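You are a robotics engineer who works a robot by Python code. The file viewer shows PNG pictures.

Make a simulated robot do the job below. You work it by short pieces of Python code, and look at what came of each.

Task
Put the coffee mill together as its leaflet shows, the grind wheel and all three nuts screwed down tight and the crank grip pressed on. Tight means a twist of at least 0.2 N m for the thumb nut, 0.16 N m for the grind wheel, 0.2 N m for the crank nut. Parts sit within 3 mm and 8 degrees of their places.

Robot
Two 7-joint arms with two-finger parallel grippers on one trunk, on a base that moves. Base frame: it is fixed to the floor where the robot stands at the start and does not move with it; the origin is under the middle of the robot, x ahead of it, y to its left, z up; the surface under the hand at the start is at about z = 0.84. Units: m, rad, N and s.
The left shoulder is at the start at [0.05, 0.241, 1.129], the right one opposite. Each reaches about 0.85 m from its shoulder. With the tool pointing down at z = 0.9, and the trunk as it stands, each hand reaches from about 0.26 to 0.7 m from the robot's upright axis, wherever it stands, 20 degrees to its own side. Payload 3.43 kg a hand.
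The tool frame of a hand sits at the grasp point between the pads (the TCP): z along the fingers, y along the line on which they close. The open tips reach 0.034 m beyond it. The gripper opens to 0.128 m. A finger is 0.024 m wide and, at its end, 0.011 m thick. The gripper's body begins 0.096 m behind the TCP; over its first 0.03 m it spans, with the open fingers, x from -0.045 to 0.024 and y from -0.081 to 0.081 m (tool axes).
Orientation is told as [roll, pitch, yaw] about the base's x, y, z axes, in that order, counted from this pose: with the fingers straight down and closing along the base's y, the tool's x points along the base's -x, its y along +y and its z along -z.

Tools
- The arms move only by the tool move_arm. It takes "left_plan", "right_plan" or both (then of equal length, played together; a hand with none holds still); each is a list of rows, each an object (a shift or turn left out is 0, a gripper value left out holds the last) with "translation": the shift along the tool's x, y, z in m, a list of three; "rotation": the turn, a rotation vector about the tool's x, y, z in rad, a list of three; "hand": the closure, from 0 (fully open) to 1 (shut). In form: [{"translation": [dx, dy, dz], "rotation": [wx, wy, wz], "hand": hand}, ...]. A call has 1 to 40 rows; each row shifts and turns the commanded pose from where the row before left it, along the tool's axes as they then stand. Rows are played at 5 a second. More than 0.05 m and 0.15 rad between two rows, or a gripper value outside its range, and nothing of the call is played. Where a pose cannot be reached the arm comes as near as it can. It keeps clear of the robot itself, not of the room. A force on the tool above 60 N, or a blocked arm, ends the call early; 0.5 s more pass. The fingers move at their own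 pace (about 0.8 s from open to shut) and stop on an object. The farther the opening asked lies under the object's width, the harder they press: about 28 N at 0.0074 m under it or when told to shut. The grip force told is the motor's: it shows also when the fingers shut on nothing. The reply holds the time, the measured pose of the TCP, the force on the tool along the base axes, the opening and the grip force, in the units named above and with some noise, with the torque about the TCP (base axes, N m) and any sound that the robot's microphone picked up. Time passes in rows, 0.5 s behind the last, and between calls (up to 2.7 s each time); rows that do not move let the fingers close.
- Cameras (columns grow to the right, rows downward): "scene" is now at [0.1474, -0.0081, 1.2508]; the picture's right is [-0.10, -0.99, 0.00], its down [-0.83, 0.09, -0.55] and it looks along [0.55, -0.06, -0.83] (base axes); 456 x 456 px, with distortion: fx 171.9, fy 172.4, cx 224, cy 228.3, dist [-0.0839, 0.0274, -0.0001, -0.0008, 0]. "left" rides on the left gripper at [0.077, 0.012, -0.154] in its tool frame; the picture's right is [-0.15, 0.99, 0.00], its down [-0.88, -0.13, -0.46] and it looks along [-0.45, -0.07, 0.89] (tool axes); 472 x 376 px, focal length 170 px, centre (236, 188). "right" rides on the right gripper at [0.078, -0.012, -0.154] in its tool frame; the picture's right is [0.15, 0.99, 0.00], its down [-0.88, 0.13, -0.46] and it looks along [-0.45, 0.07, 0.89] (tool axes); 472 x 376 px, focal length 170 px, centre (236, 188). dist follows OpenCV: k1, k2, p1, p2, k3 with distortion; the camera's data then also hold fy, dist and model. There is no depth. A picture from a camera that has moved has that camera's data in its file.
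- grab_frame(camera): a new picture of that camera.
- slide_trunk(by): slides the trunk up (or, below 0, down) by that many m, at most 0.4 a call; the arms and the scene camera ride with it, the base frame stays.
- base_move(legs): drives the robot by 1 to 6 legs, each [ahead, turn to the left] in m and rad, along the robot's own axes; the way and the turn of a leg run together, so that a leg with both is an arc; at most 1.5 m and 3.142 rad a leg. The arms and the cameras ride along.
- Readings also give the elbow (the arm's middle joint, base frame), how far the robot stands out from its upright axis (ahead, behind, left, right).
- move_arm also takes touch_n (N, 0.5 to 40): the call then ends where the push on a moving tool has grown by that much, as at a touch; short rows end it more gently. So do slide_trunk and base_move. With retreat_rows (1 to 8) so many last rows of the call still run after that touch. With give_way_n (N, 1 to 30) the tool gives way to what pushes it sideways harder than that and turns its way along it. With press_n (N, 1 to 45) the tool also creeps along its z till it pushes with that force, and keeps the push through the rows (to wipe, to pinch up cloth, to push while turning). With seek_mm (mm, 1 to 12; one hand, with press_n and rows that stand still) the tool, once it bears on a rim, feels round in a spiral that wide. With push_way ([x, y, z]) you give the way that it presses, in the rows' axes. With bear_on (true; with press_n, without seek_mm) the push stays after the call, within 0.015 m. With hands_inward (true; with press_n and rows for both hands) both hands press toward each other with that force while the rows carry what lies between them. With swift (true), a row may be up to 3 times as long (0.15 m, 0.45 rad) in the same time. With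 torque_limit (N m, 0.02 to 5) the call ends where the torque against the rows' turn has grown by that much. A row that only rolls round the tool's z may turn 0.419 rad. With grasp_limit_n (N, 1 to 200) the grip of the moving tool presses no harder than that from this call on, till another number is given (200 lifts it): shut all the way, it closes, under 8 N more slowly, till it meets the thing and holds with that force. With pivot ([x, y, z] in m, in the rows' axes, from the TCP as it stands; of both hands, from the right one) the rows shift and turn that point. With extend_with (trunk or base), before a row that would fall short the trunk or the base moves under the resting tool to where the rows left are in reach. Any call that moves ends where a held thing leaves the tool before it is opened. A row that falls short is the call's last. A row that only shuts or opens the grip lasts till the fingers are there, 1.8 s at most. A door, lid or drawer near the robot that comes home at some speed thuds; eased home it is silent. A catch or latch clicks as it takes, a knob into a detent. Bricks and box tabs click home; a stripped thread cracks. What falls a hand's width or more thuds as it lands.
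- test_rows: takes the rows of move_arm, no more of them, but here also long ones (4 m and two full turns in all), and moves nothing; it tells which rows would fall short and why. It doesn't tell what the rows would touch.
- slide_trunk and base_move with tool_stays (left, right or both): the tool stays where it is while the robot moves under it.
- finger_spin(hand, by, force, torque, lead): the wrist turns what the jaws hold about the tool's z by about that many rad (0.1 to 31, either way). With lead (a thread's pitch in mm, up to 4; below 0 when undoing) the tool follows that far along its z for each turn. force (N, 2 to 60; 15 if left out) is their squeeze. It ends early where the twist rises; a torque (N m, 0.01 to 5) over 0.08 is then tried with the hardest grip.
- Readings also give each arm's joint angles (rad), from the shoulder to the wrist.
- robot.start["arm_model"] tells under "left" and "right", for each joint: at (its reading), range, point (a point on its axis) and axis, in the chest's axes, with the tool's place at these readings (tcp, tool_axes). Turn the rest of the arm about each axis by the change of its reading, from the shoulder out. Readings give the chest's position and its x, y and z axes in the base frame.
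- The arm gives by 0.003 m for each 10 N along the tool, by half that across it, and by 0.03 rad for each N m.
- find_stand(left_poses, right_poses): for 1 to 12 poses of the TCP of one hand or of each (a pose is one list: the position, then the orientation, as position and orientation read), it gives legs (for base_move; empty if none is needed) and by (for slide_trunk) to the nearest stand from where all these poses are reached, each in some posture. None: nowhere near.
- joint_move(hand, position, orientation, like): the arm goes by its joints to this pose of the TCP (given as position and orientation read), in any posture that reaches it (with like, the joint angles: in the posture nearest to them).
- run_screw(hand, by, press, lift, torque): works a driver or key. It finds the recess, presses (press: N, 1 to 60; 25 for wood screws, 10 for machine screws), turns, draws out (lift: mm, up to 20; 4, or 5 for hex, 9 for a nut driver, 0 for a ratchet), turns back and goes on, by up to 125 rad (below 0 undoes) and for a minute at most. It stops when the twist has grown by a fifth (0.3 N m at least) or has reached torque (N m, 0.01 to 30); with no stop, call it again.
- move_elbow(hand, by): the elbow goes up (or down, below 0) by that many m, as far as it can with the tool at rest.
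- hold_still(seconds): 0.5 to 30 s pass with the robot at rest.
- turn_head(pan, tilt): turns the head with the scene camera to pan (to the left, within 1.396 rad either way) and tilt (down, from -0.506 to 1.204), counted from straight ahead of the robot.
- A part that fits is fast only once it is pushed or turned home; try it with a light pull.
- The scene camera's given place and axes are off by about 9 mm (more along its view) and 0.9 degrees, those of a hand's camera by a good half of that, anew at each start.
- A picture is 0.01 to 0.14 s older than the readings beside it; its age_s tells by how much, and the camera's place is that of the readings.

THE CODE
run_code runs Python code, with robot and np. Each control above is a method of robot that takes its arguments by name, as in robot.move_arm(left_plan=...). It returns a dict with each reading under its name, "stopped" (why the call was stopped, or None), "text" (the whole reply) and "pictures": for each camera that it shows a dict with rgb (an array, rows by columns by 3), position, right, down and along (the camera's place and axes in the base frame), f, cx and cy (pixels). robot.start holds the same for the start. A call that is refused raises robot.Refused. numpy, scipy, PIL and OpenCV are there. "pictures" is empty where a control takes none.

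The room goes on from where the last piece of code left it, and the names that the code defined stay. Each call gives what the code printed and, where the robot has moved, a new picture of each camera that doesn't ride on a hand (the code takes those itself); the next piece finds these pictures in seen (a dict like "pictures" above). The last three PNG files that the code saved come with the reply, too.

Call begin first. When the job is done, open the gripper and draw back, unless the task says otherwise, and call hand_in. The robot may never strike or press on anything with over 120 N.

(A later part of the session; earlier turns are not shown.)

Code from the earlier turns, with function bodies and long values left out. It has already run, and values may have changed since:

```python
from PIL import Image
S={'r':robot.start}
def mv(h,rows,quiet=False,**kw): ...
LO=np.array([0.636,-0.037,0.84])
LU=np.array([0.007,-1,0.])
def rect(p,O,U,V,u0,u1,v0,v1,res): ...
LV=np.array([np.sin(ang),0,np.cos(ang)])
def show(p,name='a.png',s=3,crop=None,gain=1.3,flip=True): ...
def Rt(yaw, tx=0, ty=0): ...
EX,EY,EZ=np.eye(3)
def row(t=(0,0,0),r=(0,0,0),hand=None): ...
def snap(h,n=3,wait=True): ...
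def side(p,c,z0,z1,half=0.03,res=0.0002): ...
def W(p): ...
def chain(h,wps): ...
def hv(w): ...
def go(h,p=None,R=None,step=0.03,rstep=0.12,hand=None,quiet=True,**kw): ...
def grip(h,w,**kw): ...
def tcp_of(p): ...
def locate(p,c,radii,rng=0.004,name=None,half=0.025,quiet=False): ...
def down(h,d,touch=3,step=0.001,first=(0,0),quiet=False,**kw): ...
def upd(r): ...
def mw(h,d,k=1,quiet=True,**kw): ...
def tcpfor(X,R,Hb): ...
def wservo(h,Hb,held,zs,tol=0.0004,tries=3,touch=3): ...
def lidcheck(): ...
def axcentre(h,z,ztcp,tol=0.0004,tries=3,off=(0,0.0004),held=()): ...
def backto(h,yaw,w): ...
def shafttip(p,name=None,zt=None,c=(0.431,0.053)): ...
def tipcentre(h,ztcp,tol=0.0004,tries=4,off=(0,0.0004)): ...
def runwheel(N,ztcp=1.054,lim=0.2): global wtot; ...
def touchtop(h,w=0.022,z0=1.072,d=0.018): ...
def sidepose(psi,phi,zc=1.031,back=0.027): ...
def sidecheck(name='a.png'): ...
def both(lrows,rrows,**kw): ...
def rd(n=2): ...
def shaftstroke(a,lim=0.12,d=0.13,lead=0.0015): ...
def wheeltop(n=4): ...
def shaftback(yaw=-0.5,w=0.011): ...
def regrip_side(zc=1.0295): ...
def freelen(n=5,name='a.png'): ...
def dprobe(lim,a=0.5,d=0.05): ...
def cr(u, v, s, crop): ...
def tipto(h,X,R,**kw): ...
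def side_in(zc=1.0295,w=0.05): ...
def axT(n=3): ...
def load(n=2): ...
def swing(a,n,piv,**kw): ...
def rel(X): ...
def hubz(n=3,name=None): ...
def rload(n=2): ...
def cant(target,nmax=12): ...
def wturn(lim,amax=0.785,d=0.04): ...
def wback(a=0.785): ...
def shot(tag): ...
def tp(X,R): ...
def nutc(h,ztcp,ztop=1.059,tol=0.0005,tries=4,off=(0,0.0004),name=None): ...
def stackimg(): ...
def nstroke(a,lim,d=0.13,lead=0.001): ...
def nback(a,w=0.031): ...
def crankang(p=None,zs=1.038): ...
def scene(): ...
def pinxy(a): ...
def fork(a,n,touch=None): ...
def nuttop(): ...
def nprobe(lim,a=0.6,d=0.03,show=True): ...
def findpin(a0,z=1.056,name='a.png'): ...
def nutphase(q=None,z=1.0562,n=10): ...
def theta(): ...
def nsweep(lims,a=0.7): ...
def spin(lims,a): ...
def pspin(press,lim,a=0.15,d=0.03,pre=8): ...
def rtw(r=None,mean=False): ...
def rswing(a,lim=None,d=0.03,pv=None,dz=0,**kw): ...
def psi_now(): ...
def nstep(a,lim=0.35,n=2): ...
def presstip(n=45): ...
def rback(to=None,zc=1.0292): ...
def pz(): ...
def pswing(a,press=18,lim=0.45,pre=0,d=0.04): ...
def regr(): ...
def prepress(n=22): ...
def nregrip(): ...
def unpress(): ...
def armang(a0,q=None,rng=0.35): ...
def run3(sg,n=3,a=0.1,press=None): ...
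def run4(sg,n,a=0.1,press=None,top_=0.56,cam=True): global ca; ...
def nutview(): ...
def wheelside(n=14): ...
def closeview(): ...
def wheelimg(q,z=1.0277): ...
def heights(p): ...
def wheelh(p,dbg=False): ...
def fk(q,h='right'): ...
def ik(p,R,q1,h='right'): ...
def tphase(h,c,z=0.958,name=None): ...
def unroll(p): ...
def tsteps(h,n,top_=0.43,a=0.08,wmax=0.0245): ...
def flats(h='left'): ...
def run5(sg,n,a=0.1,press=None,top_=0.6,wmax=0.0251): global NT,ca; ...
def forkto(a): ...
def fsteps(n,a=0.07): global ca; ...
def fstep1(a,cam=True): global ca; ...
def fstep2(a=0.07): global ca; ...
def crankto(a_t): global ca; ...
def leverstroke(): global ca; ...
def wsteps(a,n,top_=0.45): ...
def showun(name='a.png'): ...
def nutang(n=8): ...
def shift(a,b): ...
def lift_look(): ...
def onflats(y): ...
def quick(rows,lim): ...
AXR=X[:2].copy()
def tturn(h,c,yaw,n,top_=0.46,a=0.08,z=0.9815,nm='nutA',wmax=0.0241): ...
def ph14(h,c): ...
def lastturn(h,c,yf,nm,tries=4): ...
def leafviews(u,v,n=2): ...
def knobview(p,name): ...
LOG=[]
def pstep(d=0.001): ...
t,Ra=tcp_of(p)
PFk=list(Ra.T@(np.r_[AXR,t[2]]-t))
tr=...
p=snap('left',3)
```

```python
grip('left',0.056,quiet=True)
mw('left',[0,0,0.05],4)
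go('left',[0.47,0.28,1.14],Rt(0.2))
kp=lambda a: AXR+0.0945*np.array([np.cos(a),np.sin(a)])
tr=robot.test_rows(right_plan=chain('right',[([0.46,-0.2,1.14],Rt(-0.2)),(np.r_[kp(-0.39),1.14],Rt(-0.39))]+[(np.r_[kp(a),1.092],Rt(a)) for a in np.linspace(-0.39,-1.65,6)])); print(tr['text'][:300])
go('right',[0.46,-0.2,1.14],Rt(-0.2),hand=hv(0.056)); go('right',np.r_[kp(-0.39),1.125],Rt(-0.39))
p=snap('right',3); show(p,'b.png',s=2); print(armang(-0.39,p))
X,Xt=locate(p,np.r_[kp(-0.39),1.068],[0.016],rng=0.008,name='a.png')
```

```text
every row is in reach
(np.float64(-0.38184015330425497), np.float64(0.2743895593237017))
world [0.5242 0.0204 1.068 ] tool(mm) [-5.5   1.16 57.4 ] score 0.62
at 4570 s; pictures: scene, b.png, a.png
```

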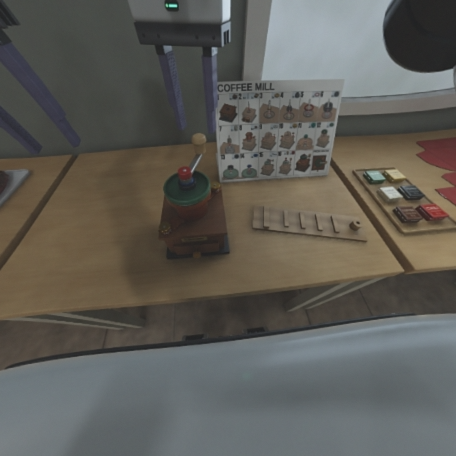

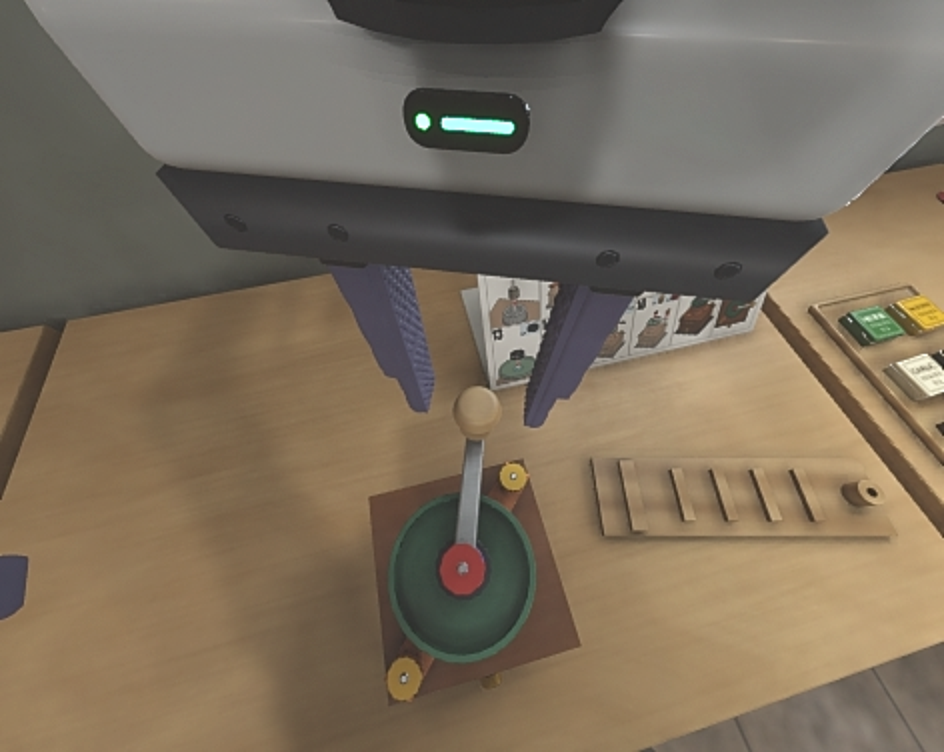

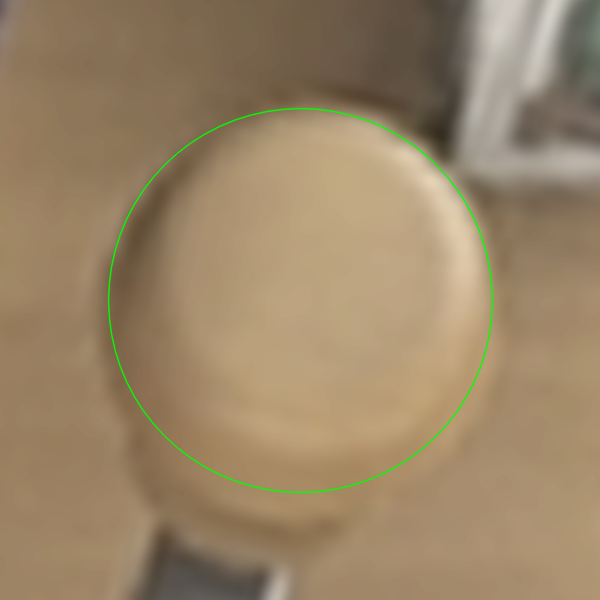

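```python
r,t=down('right',0.031,3,0.003)
grip('right',0.038,quiet=True)
p=snap('right',3); t,Ra=tcp_of(p); PFr=list(Ra.T@(np.r_[AXR,t[2]]-t)); print(PFr)
y0=S['r']['right_orientation'][2]; tot=y0-(-1.58)
for k in range(3):
    r=upd(robot.move_arm(right_plan=[row(r=[0,0,tot/30])]*10,pivot=PFr,touch_n=4))
    print(r['stopped'],r['right_position'],r['right_orientation'],r['right_contact_force'],r['right_elbow'])
    if r['stopped']: break
p=snap('right',3); show(p,'b.png',s=2); print(armang(S['r']['right_orientation'][2],p))
```

```text
down: tcp [0.5196 0.0201 1.0936] F [-0.2, -0.5, 1.0] T [0.04, -0.02, 0.03] w 0.056 free []
[np.float64(0.09356806978674387), np.float64(-0.0002988319625647052), np.float64(7.348075849288906e-05)]
None [0.4989, -0.0096, 1.0954] [0.002, 0.002, -0.78] [0.3, -0.1, 0.1] [0.3166, -0.2469, 1.2876]
None [0.4669, -0.0314, 1.0951] [0.005, 0.002, -1.18] [-0.3, 0.4, 0.4] [0.2991, -0.2805, 1.3065]
None [0.4318, -0.0387, 1.0933] [0.001, 0.005, -1.582] [0.2, 0.8, -1.1] [0.2806, -0.3003, 1.3295]
(np.float64(-1.566890418384464), np.float64(0.3238672128617066))
at 4581 s; pictures: scene, b.png
```

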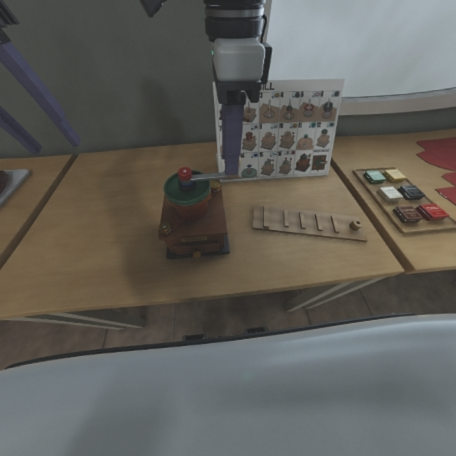

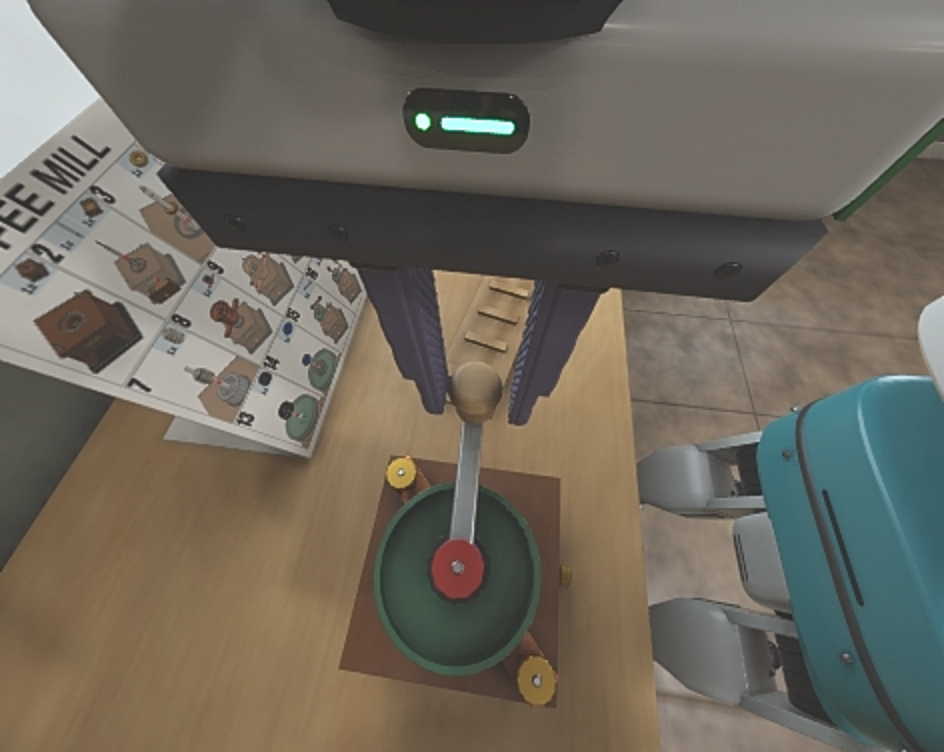

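```python
grip('right',0.06,quiet=True)
mw('right',[0,0,0.05],4)
p=snap('right',3); print(armang(-1.57,p))
go('right',[0.45,-0.2,1.14],Rt(-0.6))
go('right',[0.47,-0.27,1.05],Rt(0,0,-0.6),hand=hv(0.12))
p=snap('right',6); show(p,'b.png',s=2.5)
print(S['r']['right_elbow'],LO,LU,LV)
```

```text
(np.float64(-1.5439347565452626), np.float64(0.3218599944579482))
[0.1727, -0.5136, 1.2097] [ 0.636 -0.037  0.84 ] [ 0.007 -1.     0.   ] [0.4924 0.     0.8704]
at 4588 s; pictures: scene, b.png
```

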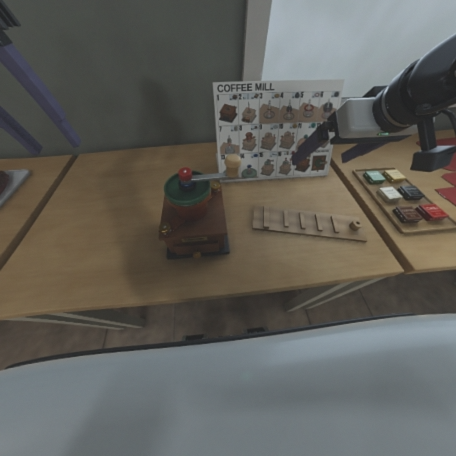

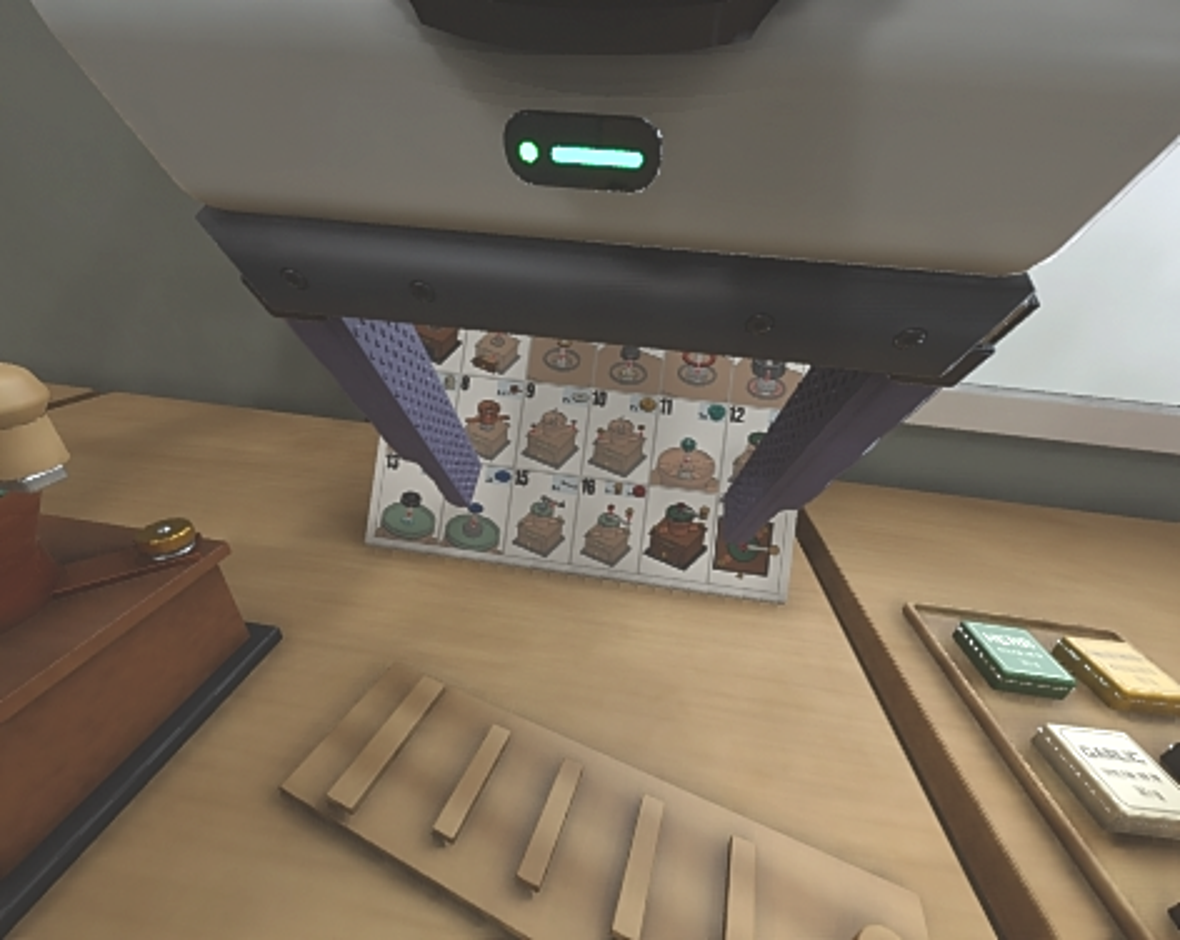

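```python
go('right',[0.60,-0.33,0.95],Rt(0,0,-0.5),touch_n=4)
p=snap('right',8); w=W(p)
im=rect(w,np.array(LO),np.array(LU),np.array(LV),0.17,0.41,0.0,0.10,0.0002)
Image.fromarray(np.clip(im*1.5,0,255).astype(np.uint8)).save('a.png')
go('right',[0.47,-0.27,1.06],Rt(0,0,-0.5))
```

```text
at 4598 s; pictures: scene, a.png
```

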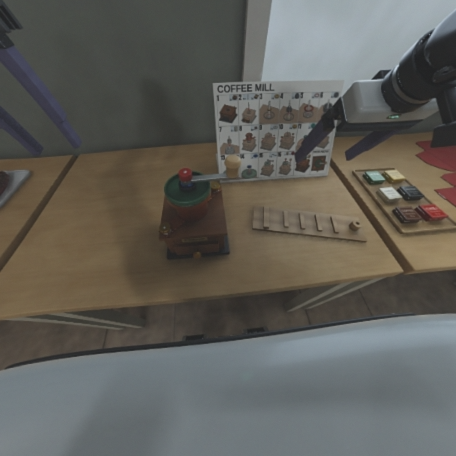

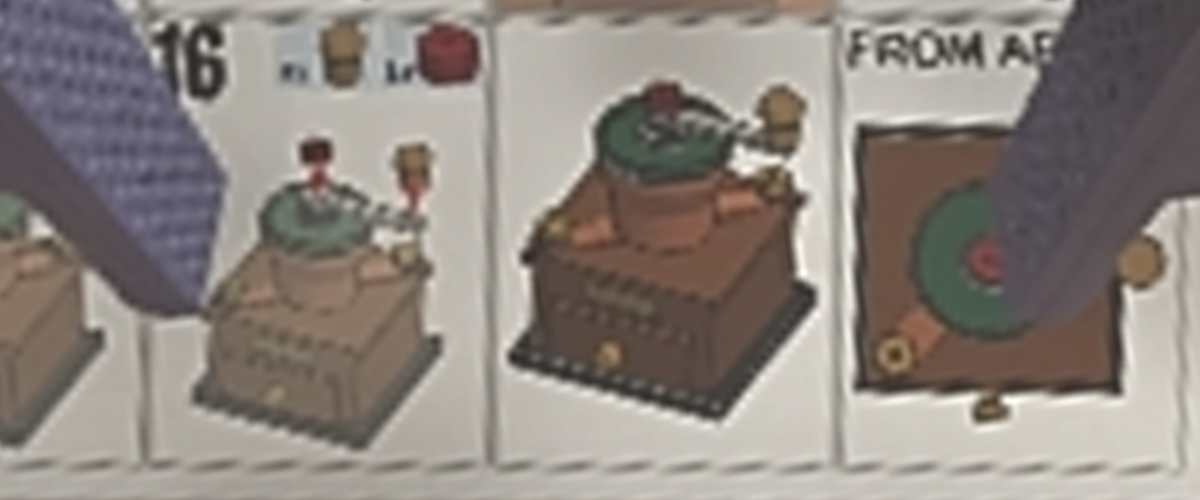

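```python
tr=robot.test_rows(left_plan=chain('left',[([0.36,0.24,1.10],Rt(0)),([0.36,0.235,0.92],Rt(0))])); print(tr['text'][:300])
go('left',[0.36,0.24,1.10],Rt(0),hand=hv(0.03)); go('left',[0.36,0.235,0.92],Rt(0),touch_n=4)
pl=snap('left',8); w=W(pl); print(w['position'])
show(pl,'a.png',s=4,crop=(20,120,250,330),gain=1.8)
Rv=Rt(0.75,0,-0.9)
Pv=np.array([0.44,-0.13,1.10])
tr=robot.test_rows(right_plan=chain('right',[([0.46,-0.24,1.13],Rt(0.3,0,-0.7)),(Pv,Rv)])); print(tr['text'][:300])
```

```text
every row is in reach
[0.2825 0.248  1.0735]
every row is in reach
at 4608 s; pictures: scene, a.png
```

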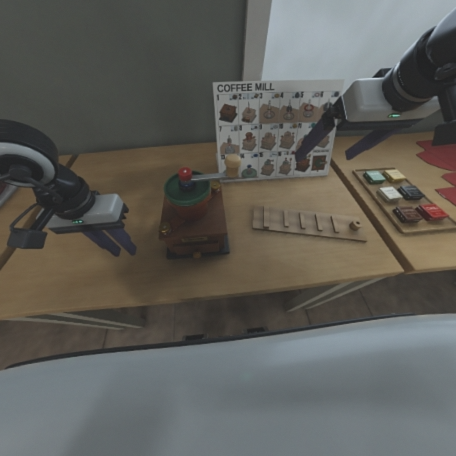

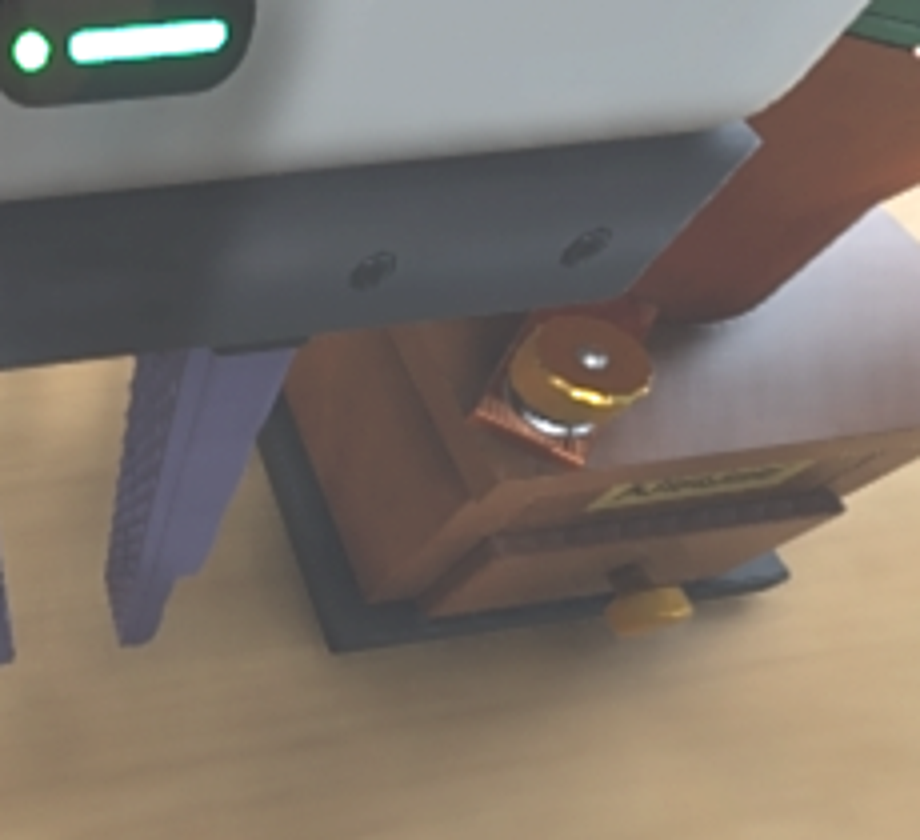

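```python
Rq=Rt(0,0.8,0); Pq=np.array([0.435,0.205,0.905])
tr=robot.test_rows(left_plan=chain('left',[([0.40,0.25,0.98],Rt(0)),([0.435,0.24,0.97],Rq),(Pq,Rq)])); print(tr['text'][:300])
if tr['text'].startswith('every'):
    go('left',[0.40,0.25,0.98],Rt(0),touch_n=4); go('left',[0.435,0.24,0.97],Rq,touch_n=4); print(S['r']['left_elbow']); go('left',Pq,Rq,touch_n=4); print(S['r']['left_elbow'])
    pl=snap('left',10); w=W(pl); print(w['position'])
    show(pl,'a.png',s=2,gain=1.6)
    im=rect(w,np.array([0.36,0.105,0]),-EX,EZ,-0.04,0.04,0.83,0.95,0.00015)
    Image.fromarray(np.clip(im*2.2,0,255).astype(np.uint8)).save('b.png')
```

```text
every row is in reach
[0.1576, 0.5305, 1.1447]
[0.1809, 0.522, 1.1317]
[0.3589 0.3277 1.0036]
at 4617 s; pictures: scene, a.png, b.png
```

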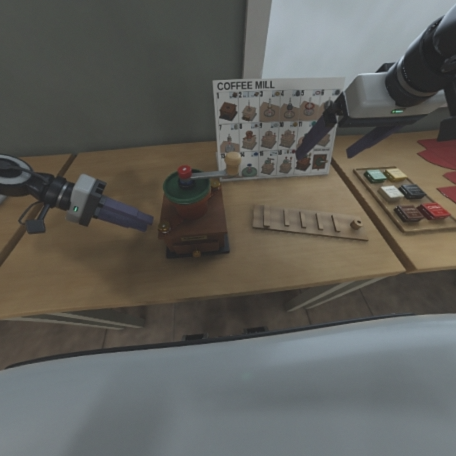

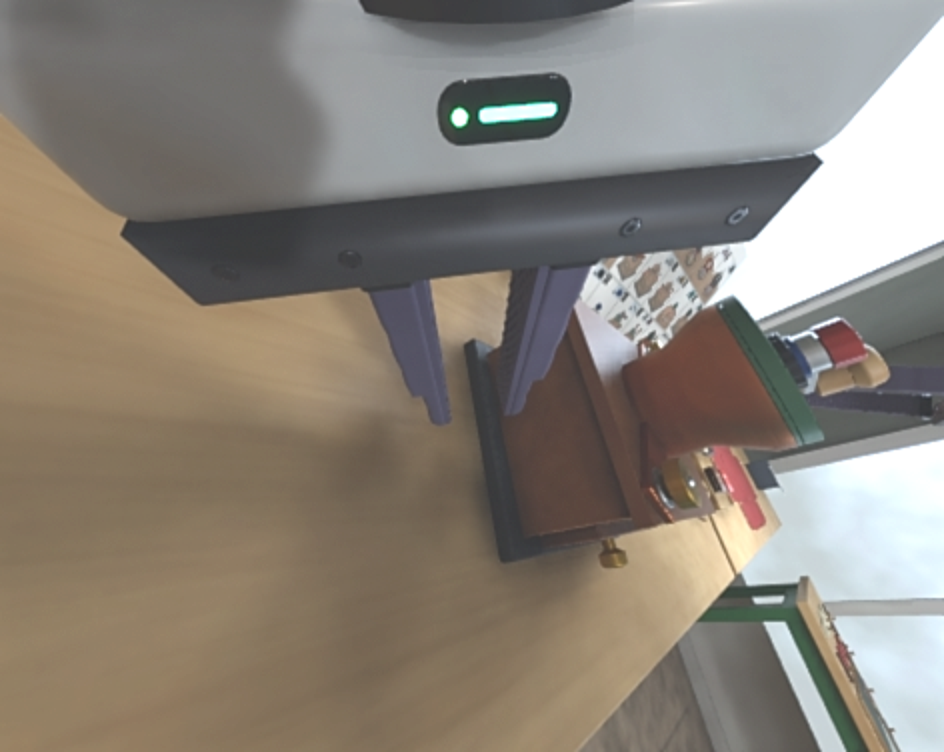

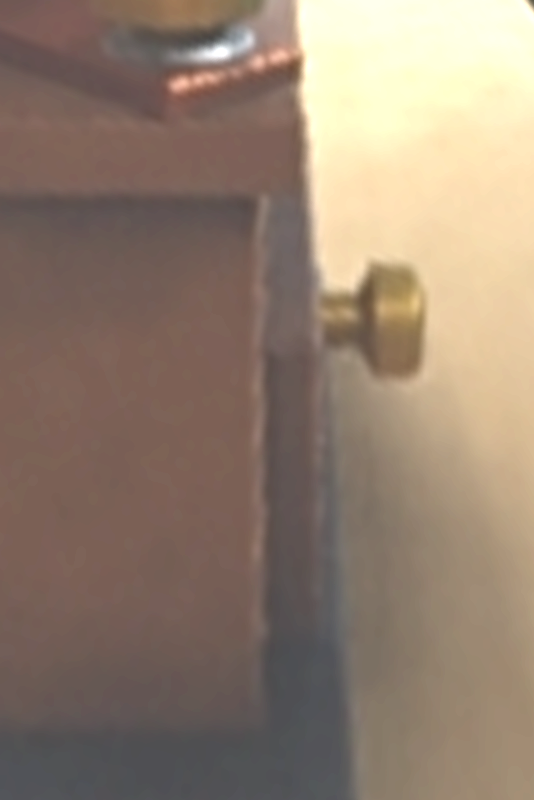

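```python
go('left',[0.435,0.25,0.97],Rq); go('left',[0.42,0.30,1.06],Rt(0))
Rv=Rt(0.5,0,-0.9); Pv=np.array([0.51,-0.145,1.02])
tr=robot.test_rows(right_plan=chain('right',[([0.50,-0.23,1.06],Rv),(Pv,Rv)])); print(tr['text'][:300])
if tr['text'].startswith('every'):
    go('right',[0.50,-0.23,1.06],Rv,hand=hv(0.02)); print(S['r']['right_elbow']); go('right',Pv,Rv,touch_n=4); print(S['r']['right_elbow'])
    pr=snap('right',10); w=W(pr); print(w['position'])
    show(pr,'a.png',s=2,gain=1.4)
    Image.fromarray(np.hstack([side(w,kp(-1.56),1.0,1.09,half=0.035,res=0.00012),side(w,AXR,1.0,1.09,half=0.035,res=0.00012)])).save('b.png')
```

```text
every row is in reach
[0.1335, -0.5391, 1.1689]
[0.2086, -0.5002, 1.1865]
[ 0.3617 -0.2362  1.054 ]
Traceback (most recent call last):
  File "code341", line 8, in <module>
    Image.fromarray(np.hstack([side(w,kp(-1.56),1.0,1.09,half=0.035,res=0.00012),side(w,AXR,1.0,1.09,half=0.035,res=0.00012)])).save('b.png')
                               ~~~~^^^^^^^^^^^^^^^^^^^^^^^^^^^^^^^^^^^^^^^^^^^^^
  File "code23", line 14, in side
    d=np.array(c,float)-p['position']; d[2]=0; d/=np.linalg.norm(d); U=np.cross(d,EZ)
      ~~~~~~~~~~~~~~~~~^~~~~~~~~~~~~~
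ValueError: operands could not be broadcast together with shapes (2,) (3,)
at 4627 s; pictures: scene, a.png
```

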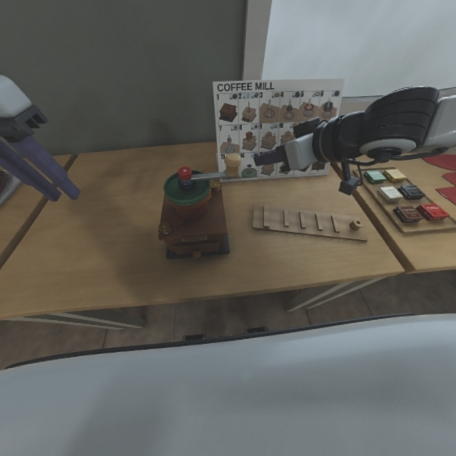

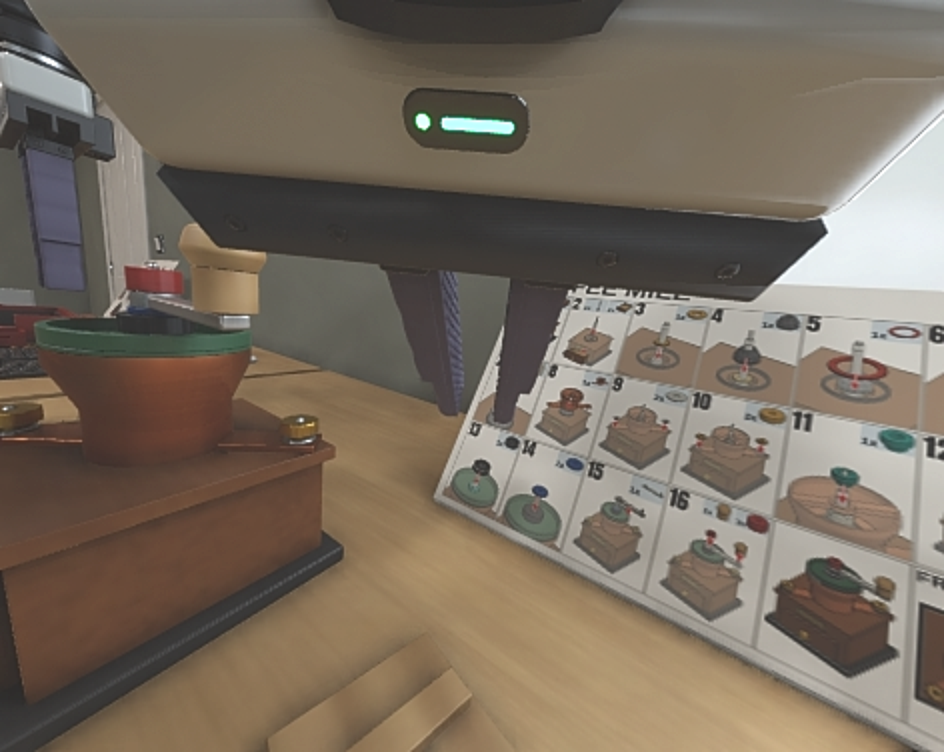

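```python
Image.fromarray(np.hstack([side(w,np.r_[kp(-1.56),1.05],1.0,1.09,half=0.035,res=0.00012),side(w,np.r_[AXR,1.05],1.0,1.09,half=0.035,res=0.00012)])).save('b.png')
go('right',[0.49,-0.25,1.08],Rv)
go('right',[0.42,-0.31,1.08],Rt(0),hand=0.0)
go('left',[0.42,0.34,1.08],Rt(0),hand=0.0)
r=upd(robot.hold_still(seconds=3))
pl=snap('left',4); pr=snap('right',4); show(pl,'a.png',s=2)
Image.fromarray(np.array(Image.fromarray(robot.grab_frame(camera='scene')['pictures']['scene']['rgb'][130:280,110:290]).resize((900,750),Image.BICUBIC))).save('c.png')
print(r['text'])
print(armang(-1.57,pr), armang(-1.57,pl))
```

```text
clock: 4634.6
left_position: [0.4198, 0.3392, 1.0802]
left_orientation: [0.008, -0.004, 0.0]
left_contact_force: [0.4, 0.2, 0.4]
left_mean force: [-0.13, -0.06, -0.19]
left_torque: [0.02, -0.03, -0.02]
left_width: 0.1281
left_finger_force: 0.0
left_joint angles: [2.243, 1.066, -1.833, 1.733, -1.208, 1.847, -2.468]
left_elbow: [0.1818, 0.5033, 1.2305]
right_position: [0.4201, -0.3094, 1.0804]
right_orientation: [-0.001, 0.0, 0.001]
right_contact_force: [0.4, 0.0, 0.1]
right_mean force: [0.0, -0.12, -0.02]
right_torque: [-0.01, -0.02, 0.0]
right_width: 0.1282
right_finger_force: 0.1
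right_joint angles: [2.274, 1.0, -1.873, 1.752, -1.154, 1.799, -2.4]
right_elbow: [0.1929, -0.4882, 1.2405]
trunk travel left (down, up): [-0.3, 0.101]
robot x, y, heading: [-0.0003, -0.0011, 0.005]
stands out: [0.468, 0.28, 0.57, 0.56]
chest position: [0.0007, -0.0012, 1.1269]
chest axes: [[1.0, 0.0, 0.0], [0.0, 1.0, 0.0], [0.0, 0.0, 1.0]]
head pan, tilt: [-0.103, 0.983]
(np.float64(-1.7220168644005345), np.float64(0.14266530166107688)) (np.float64(-1.5076561380043232), np.float64(0.04211919982219421))
at 4636 s; pictures: scene, b.png, a.png, c.png
```

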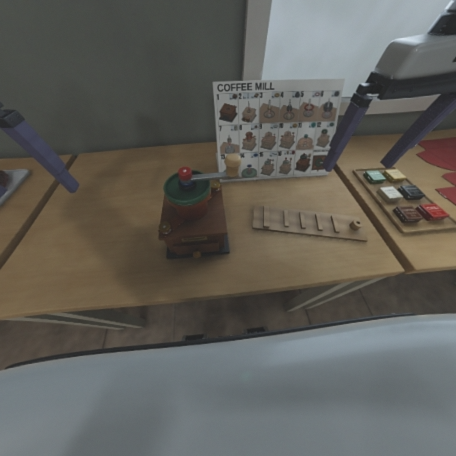

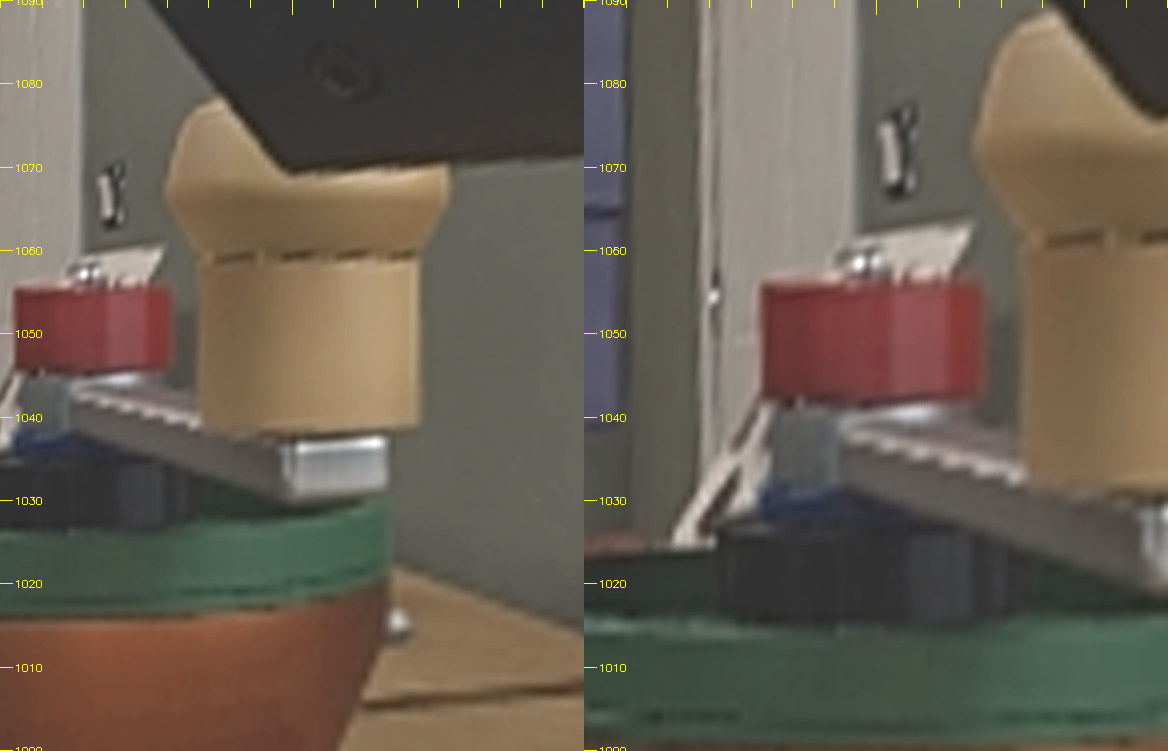

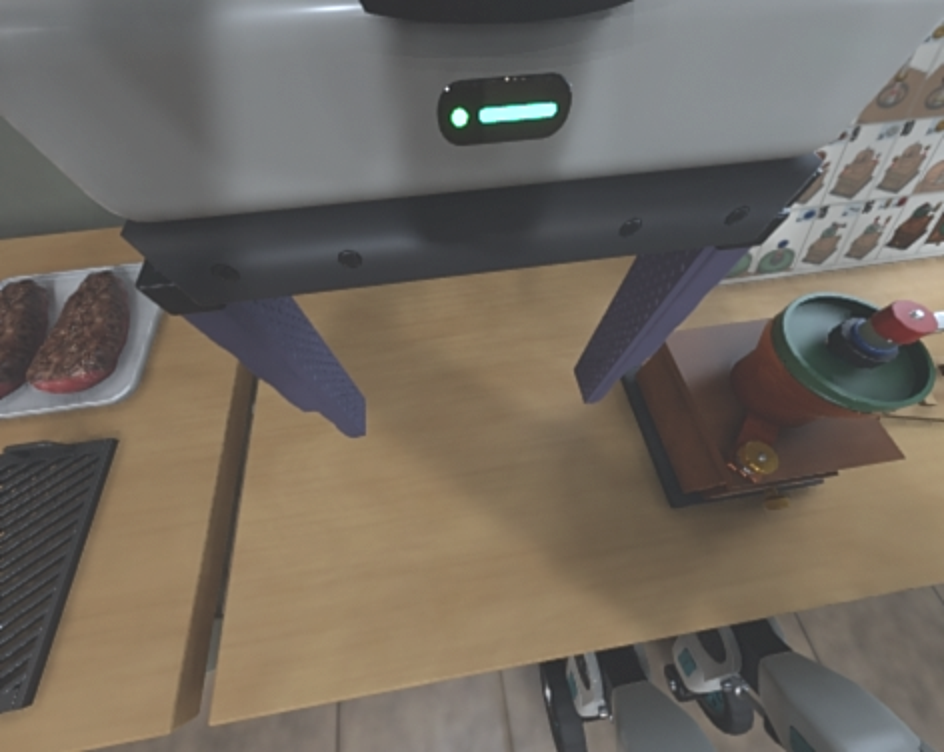

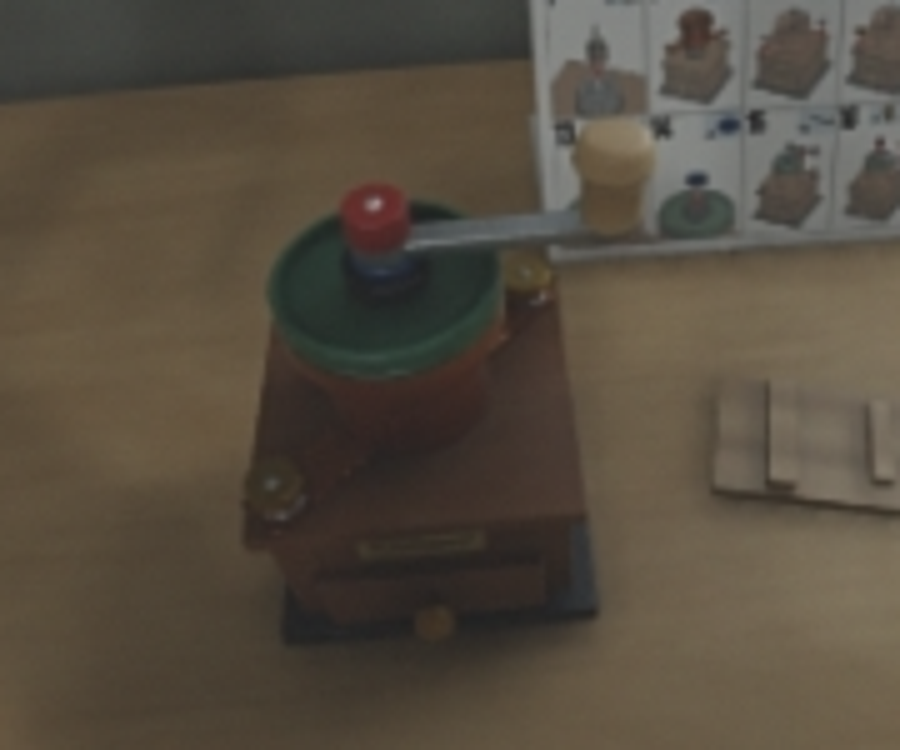

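Request:
hand_in()

```text
Handed in.
```

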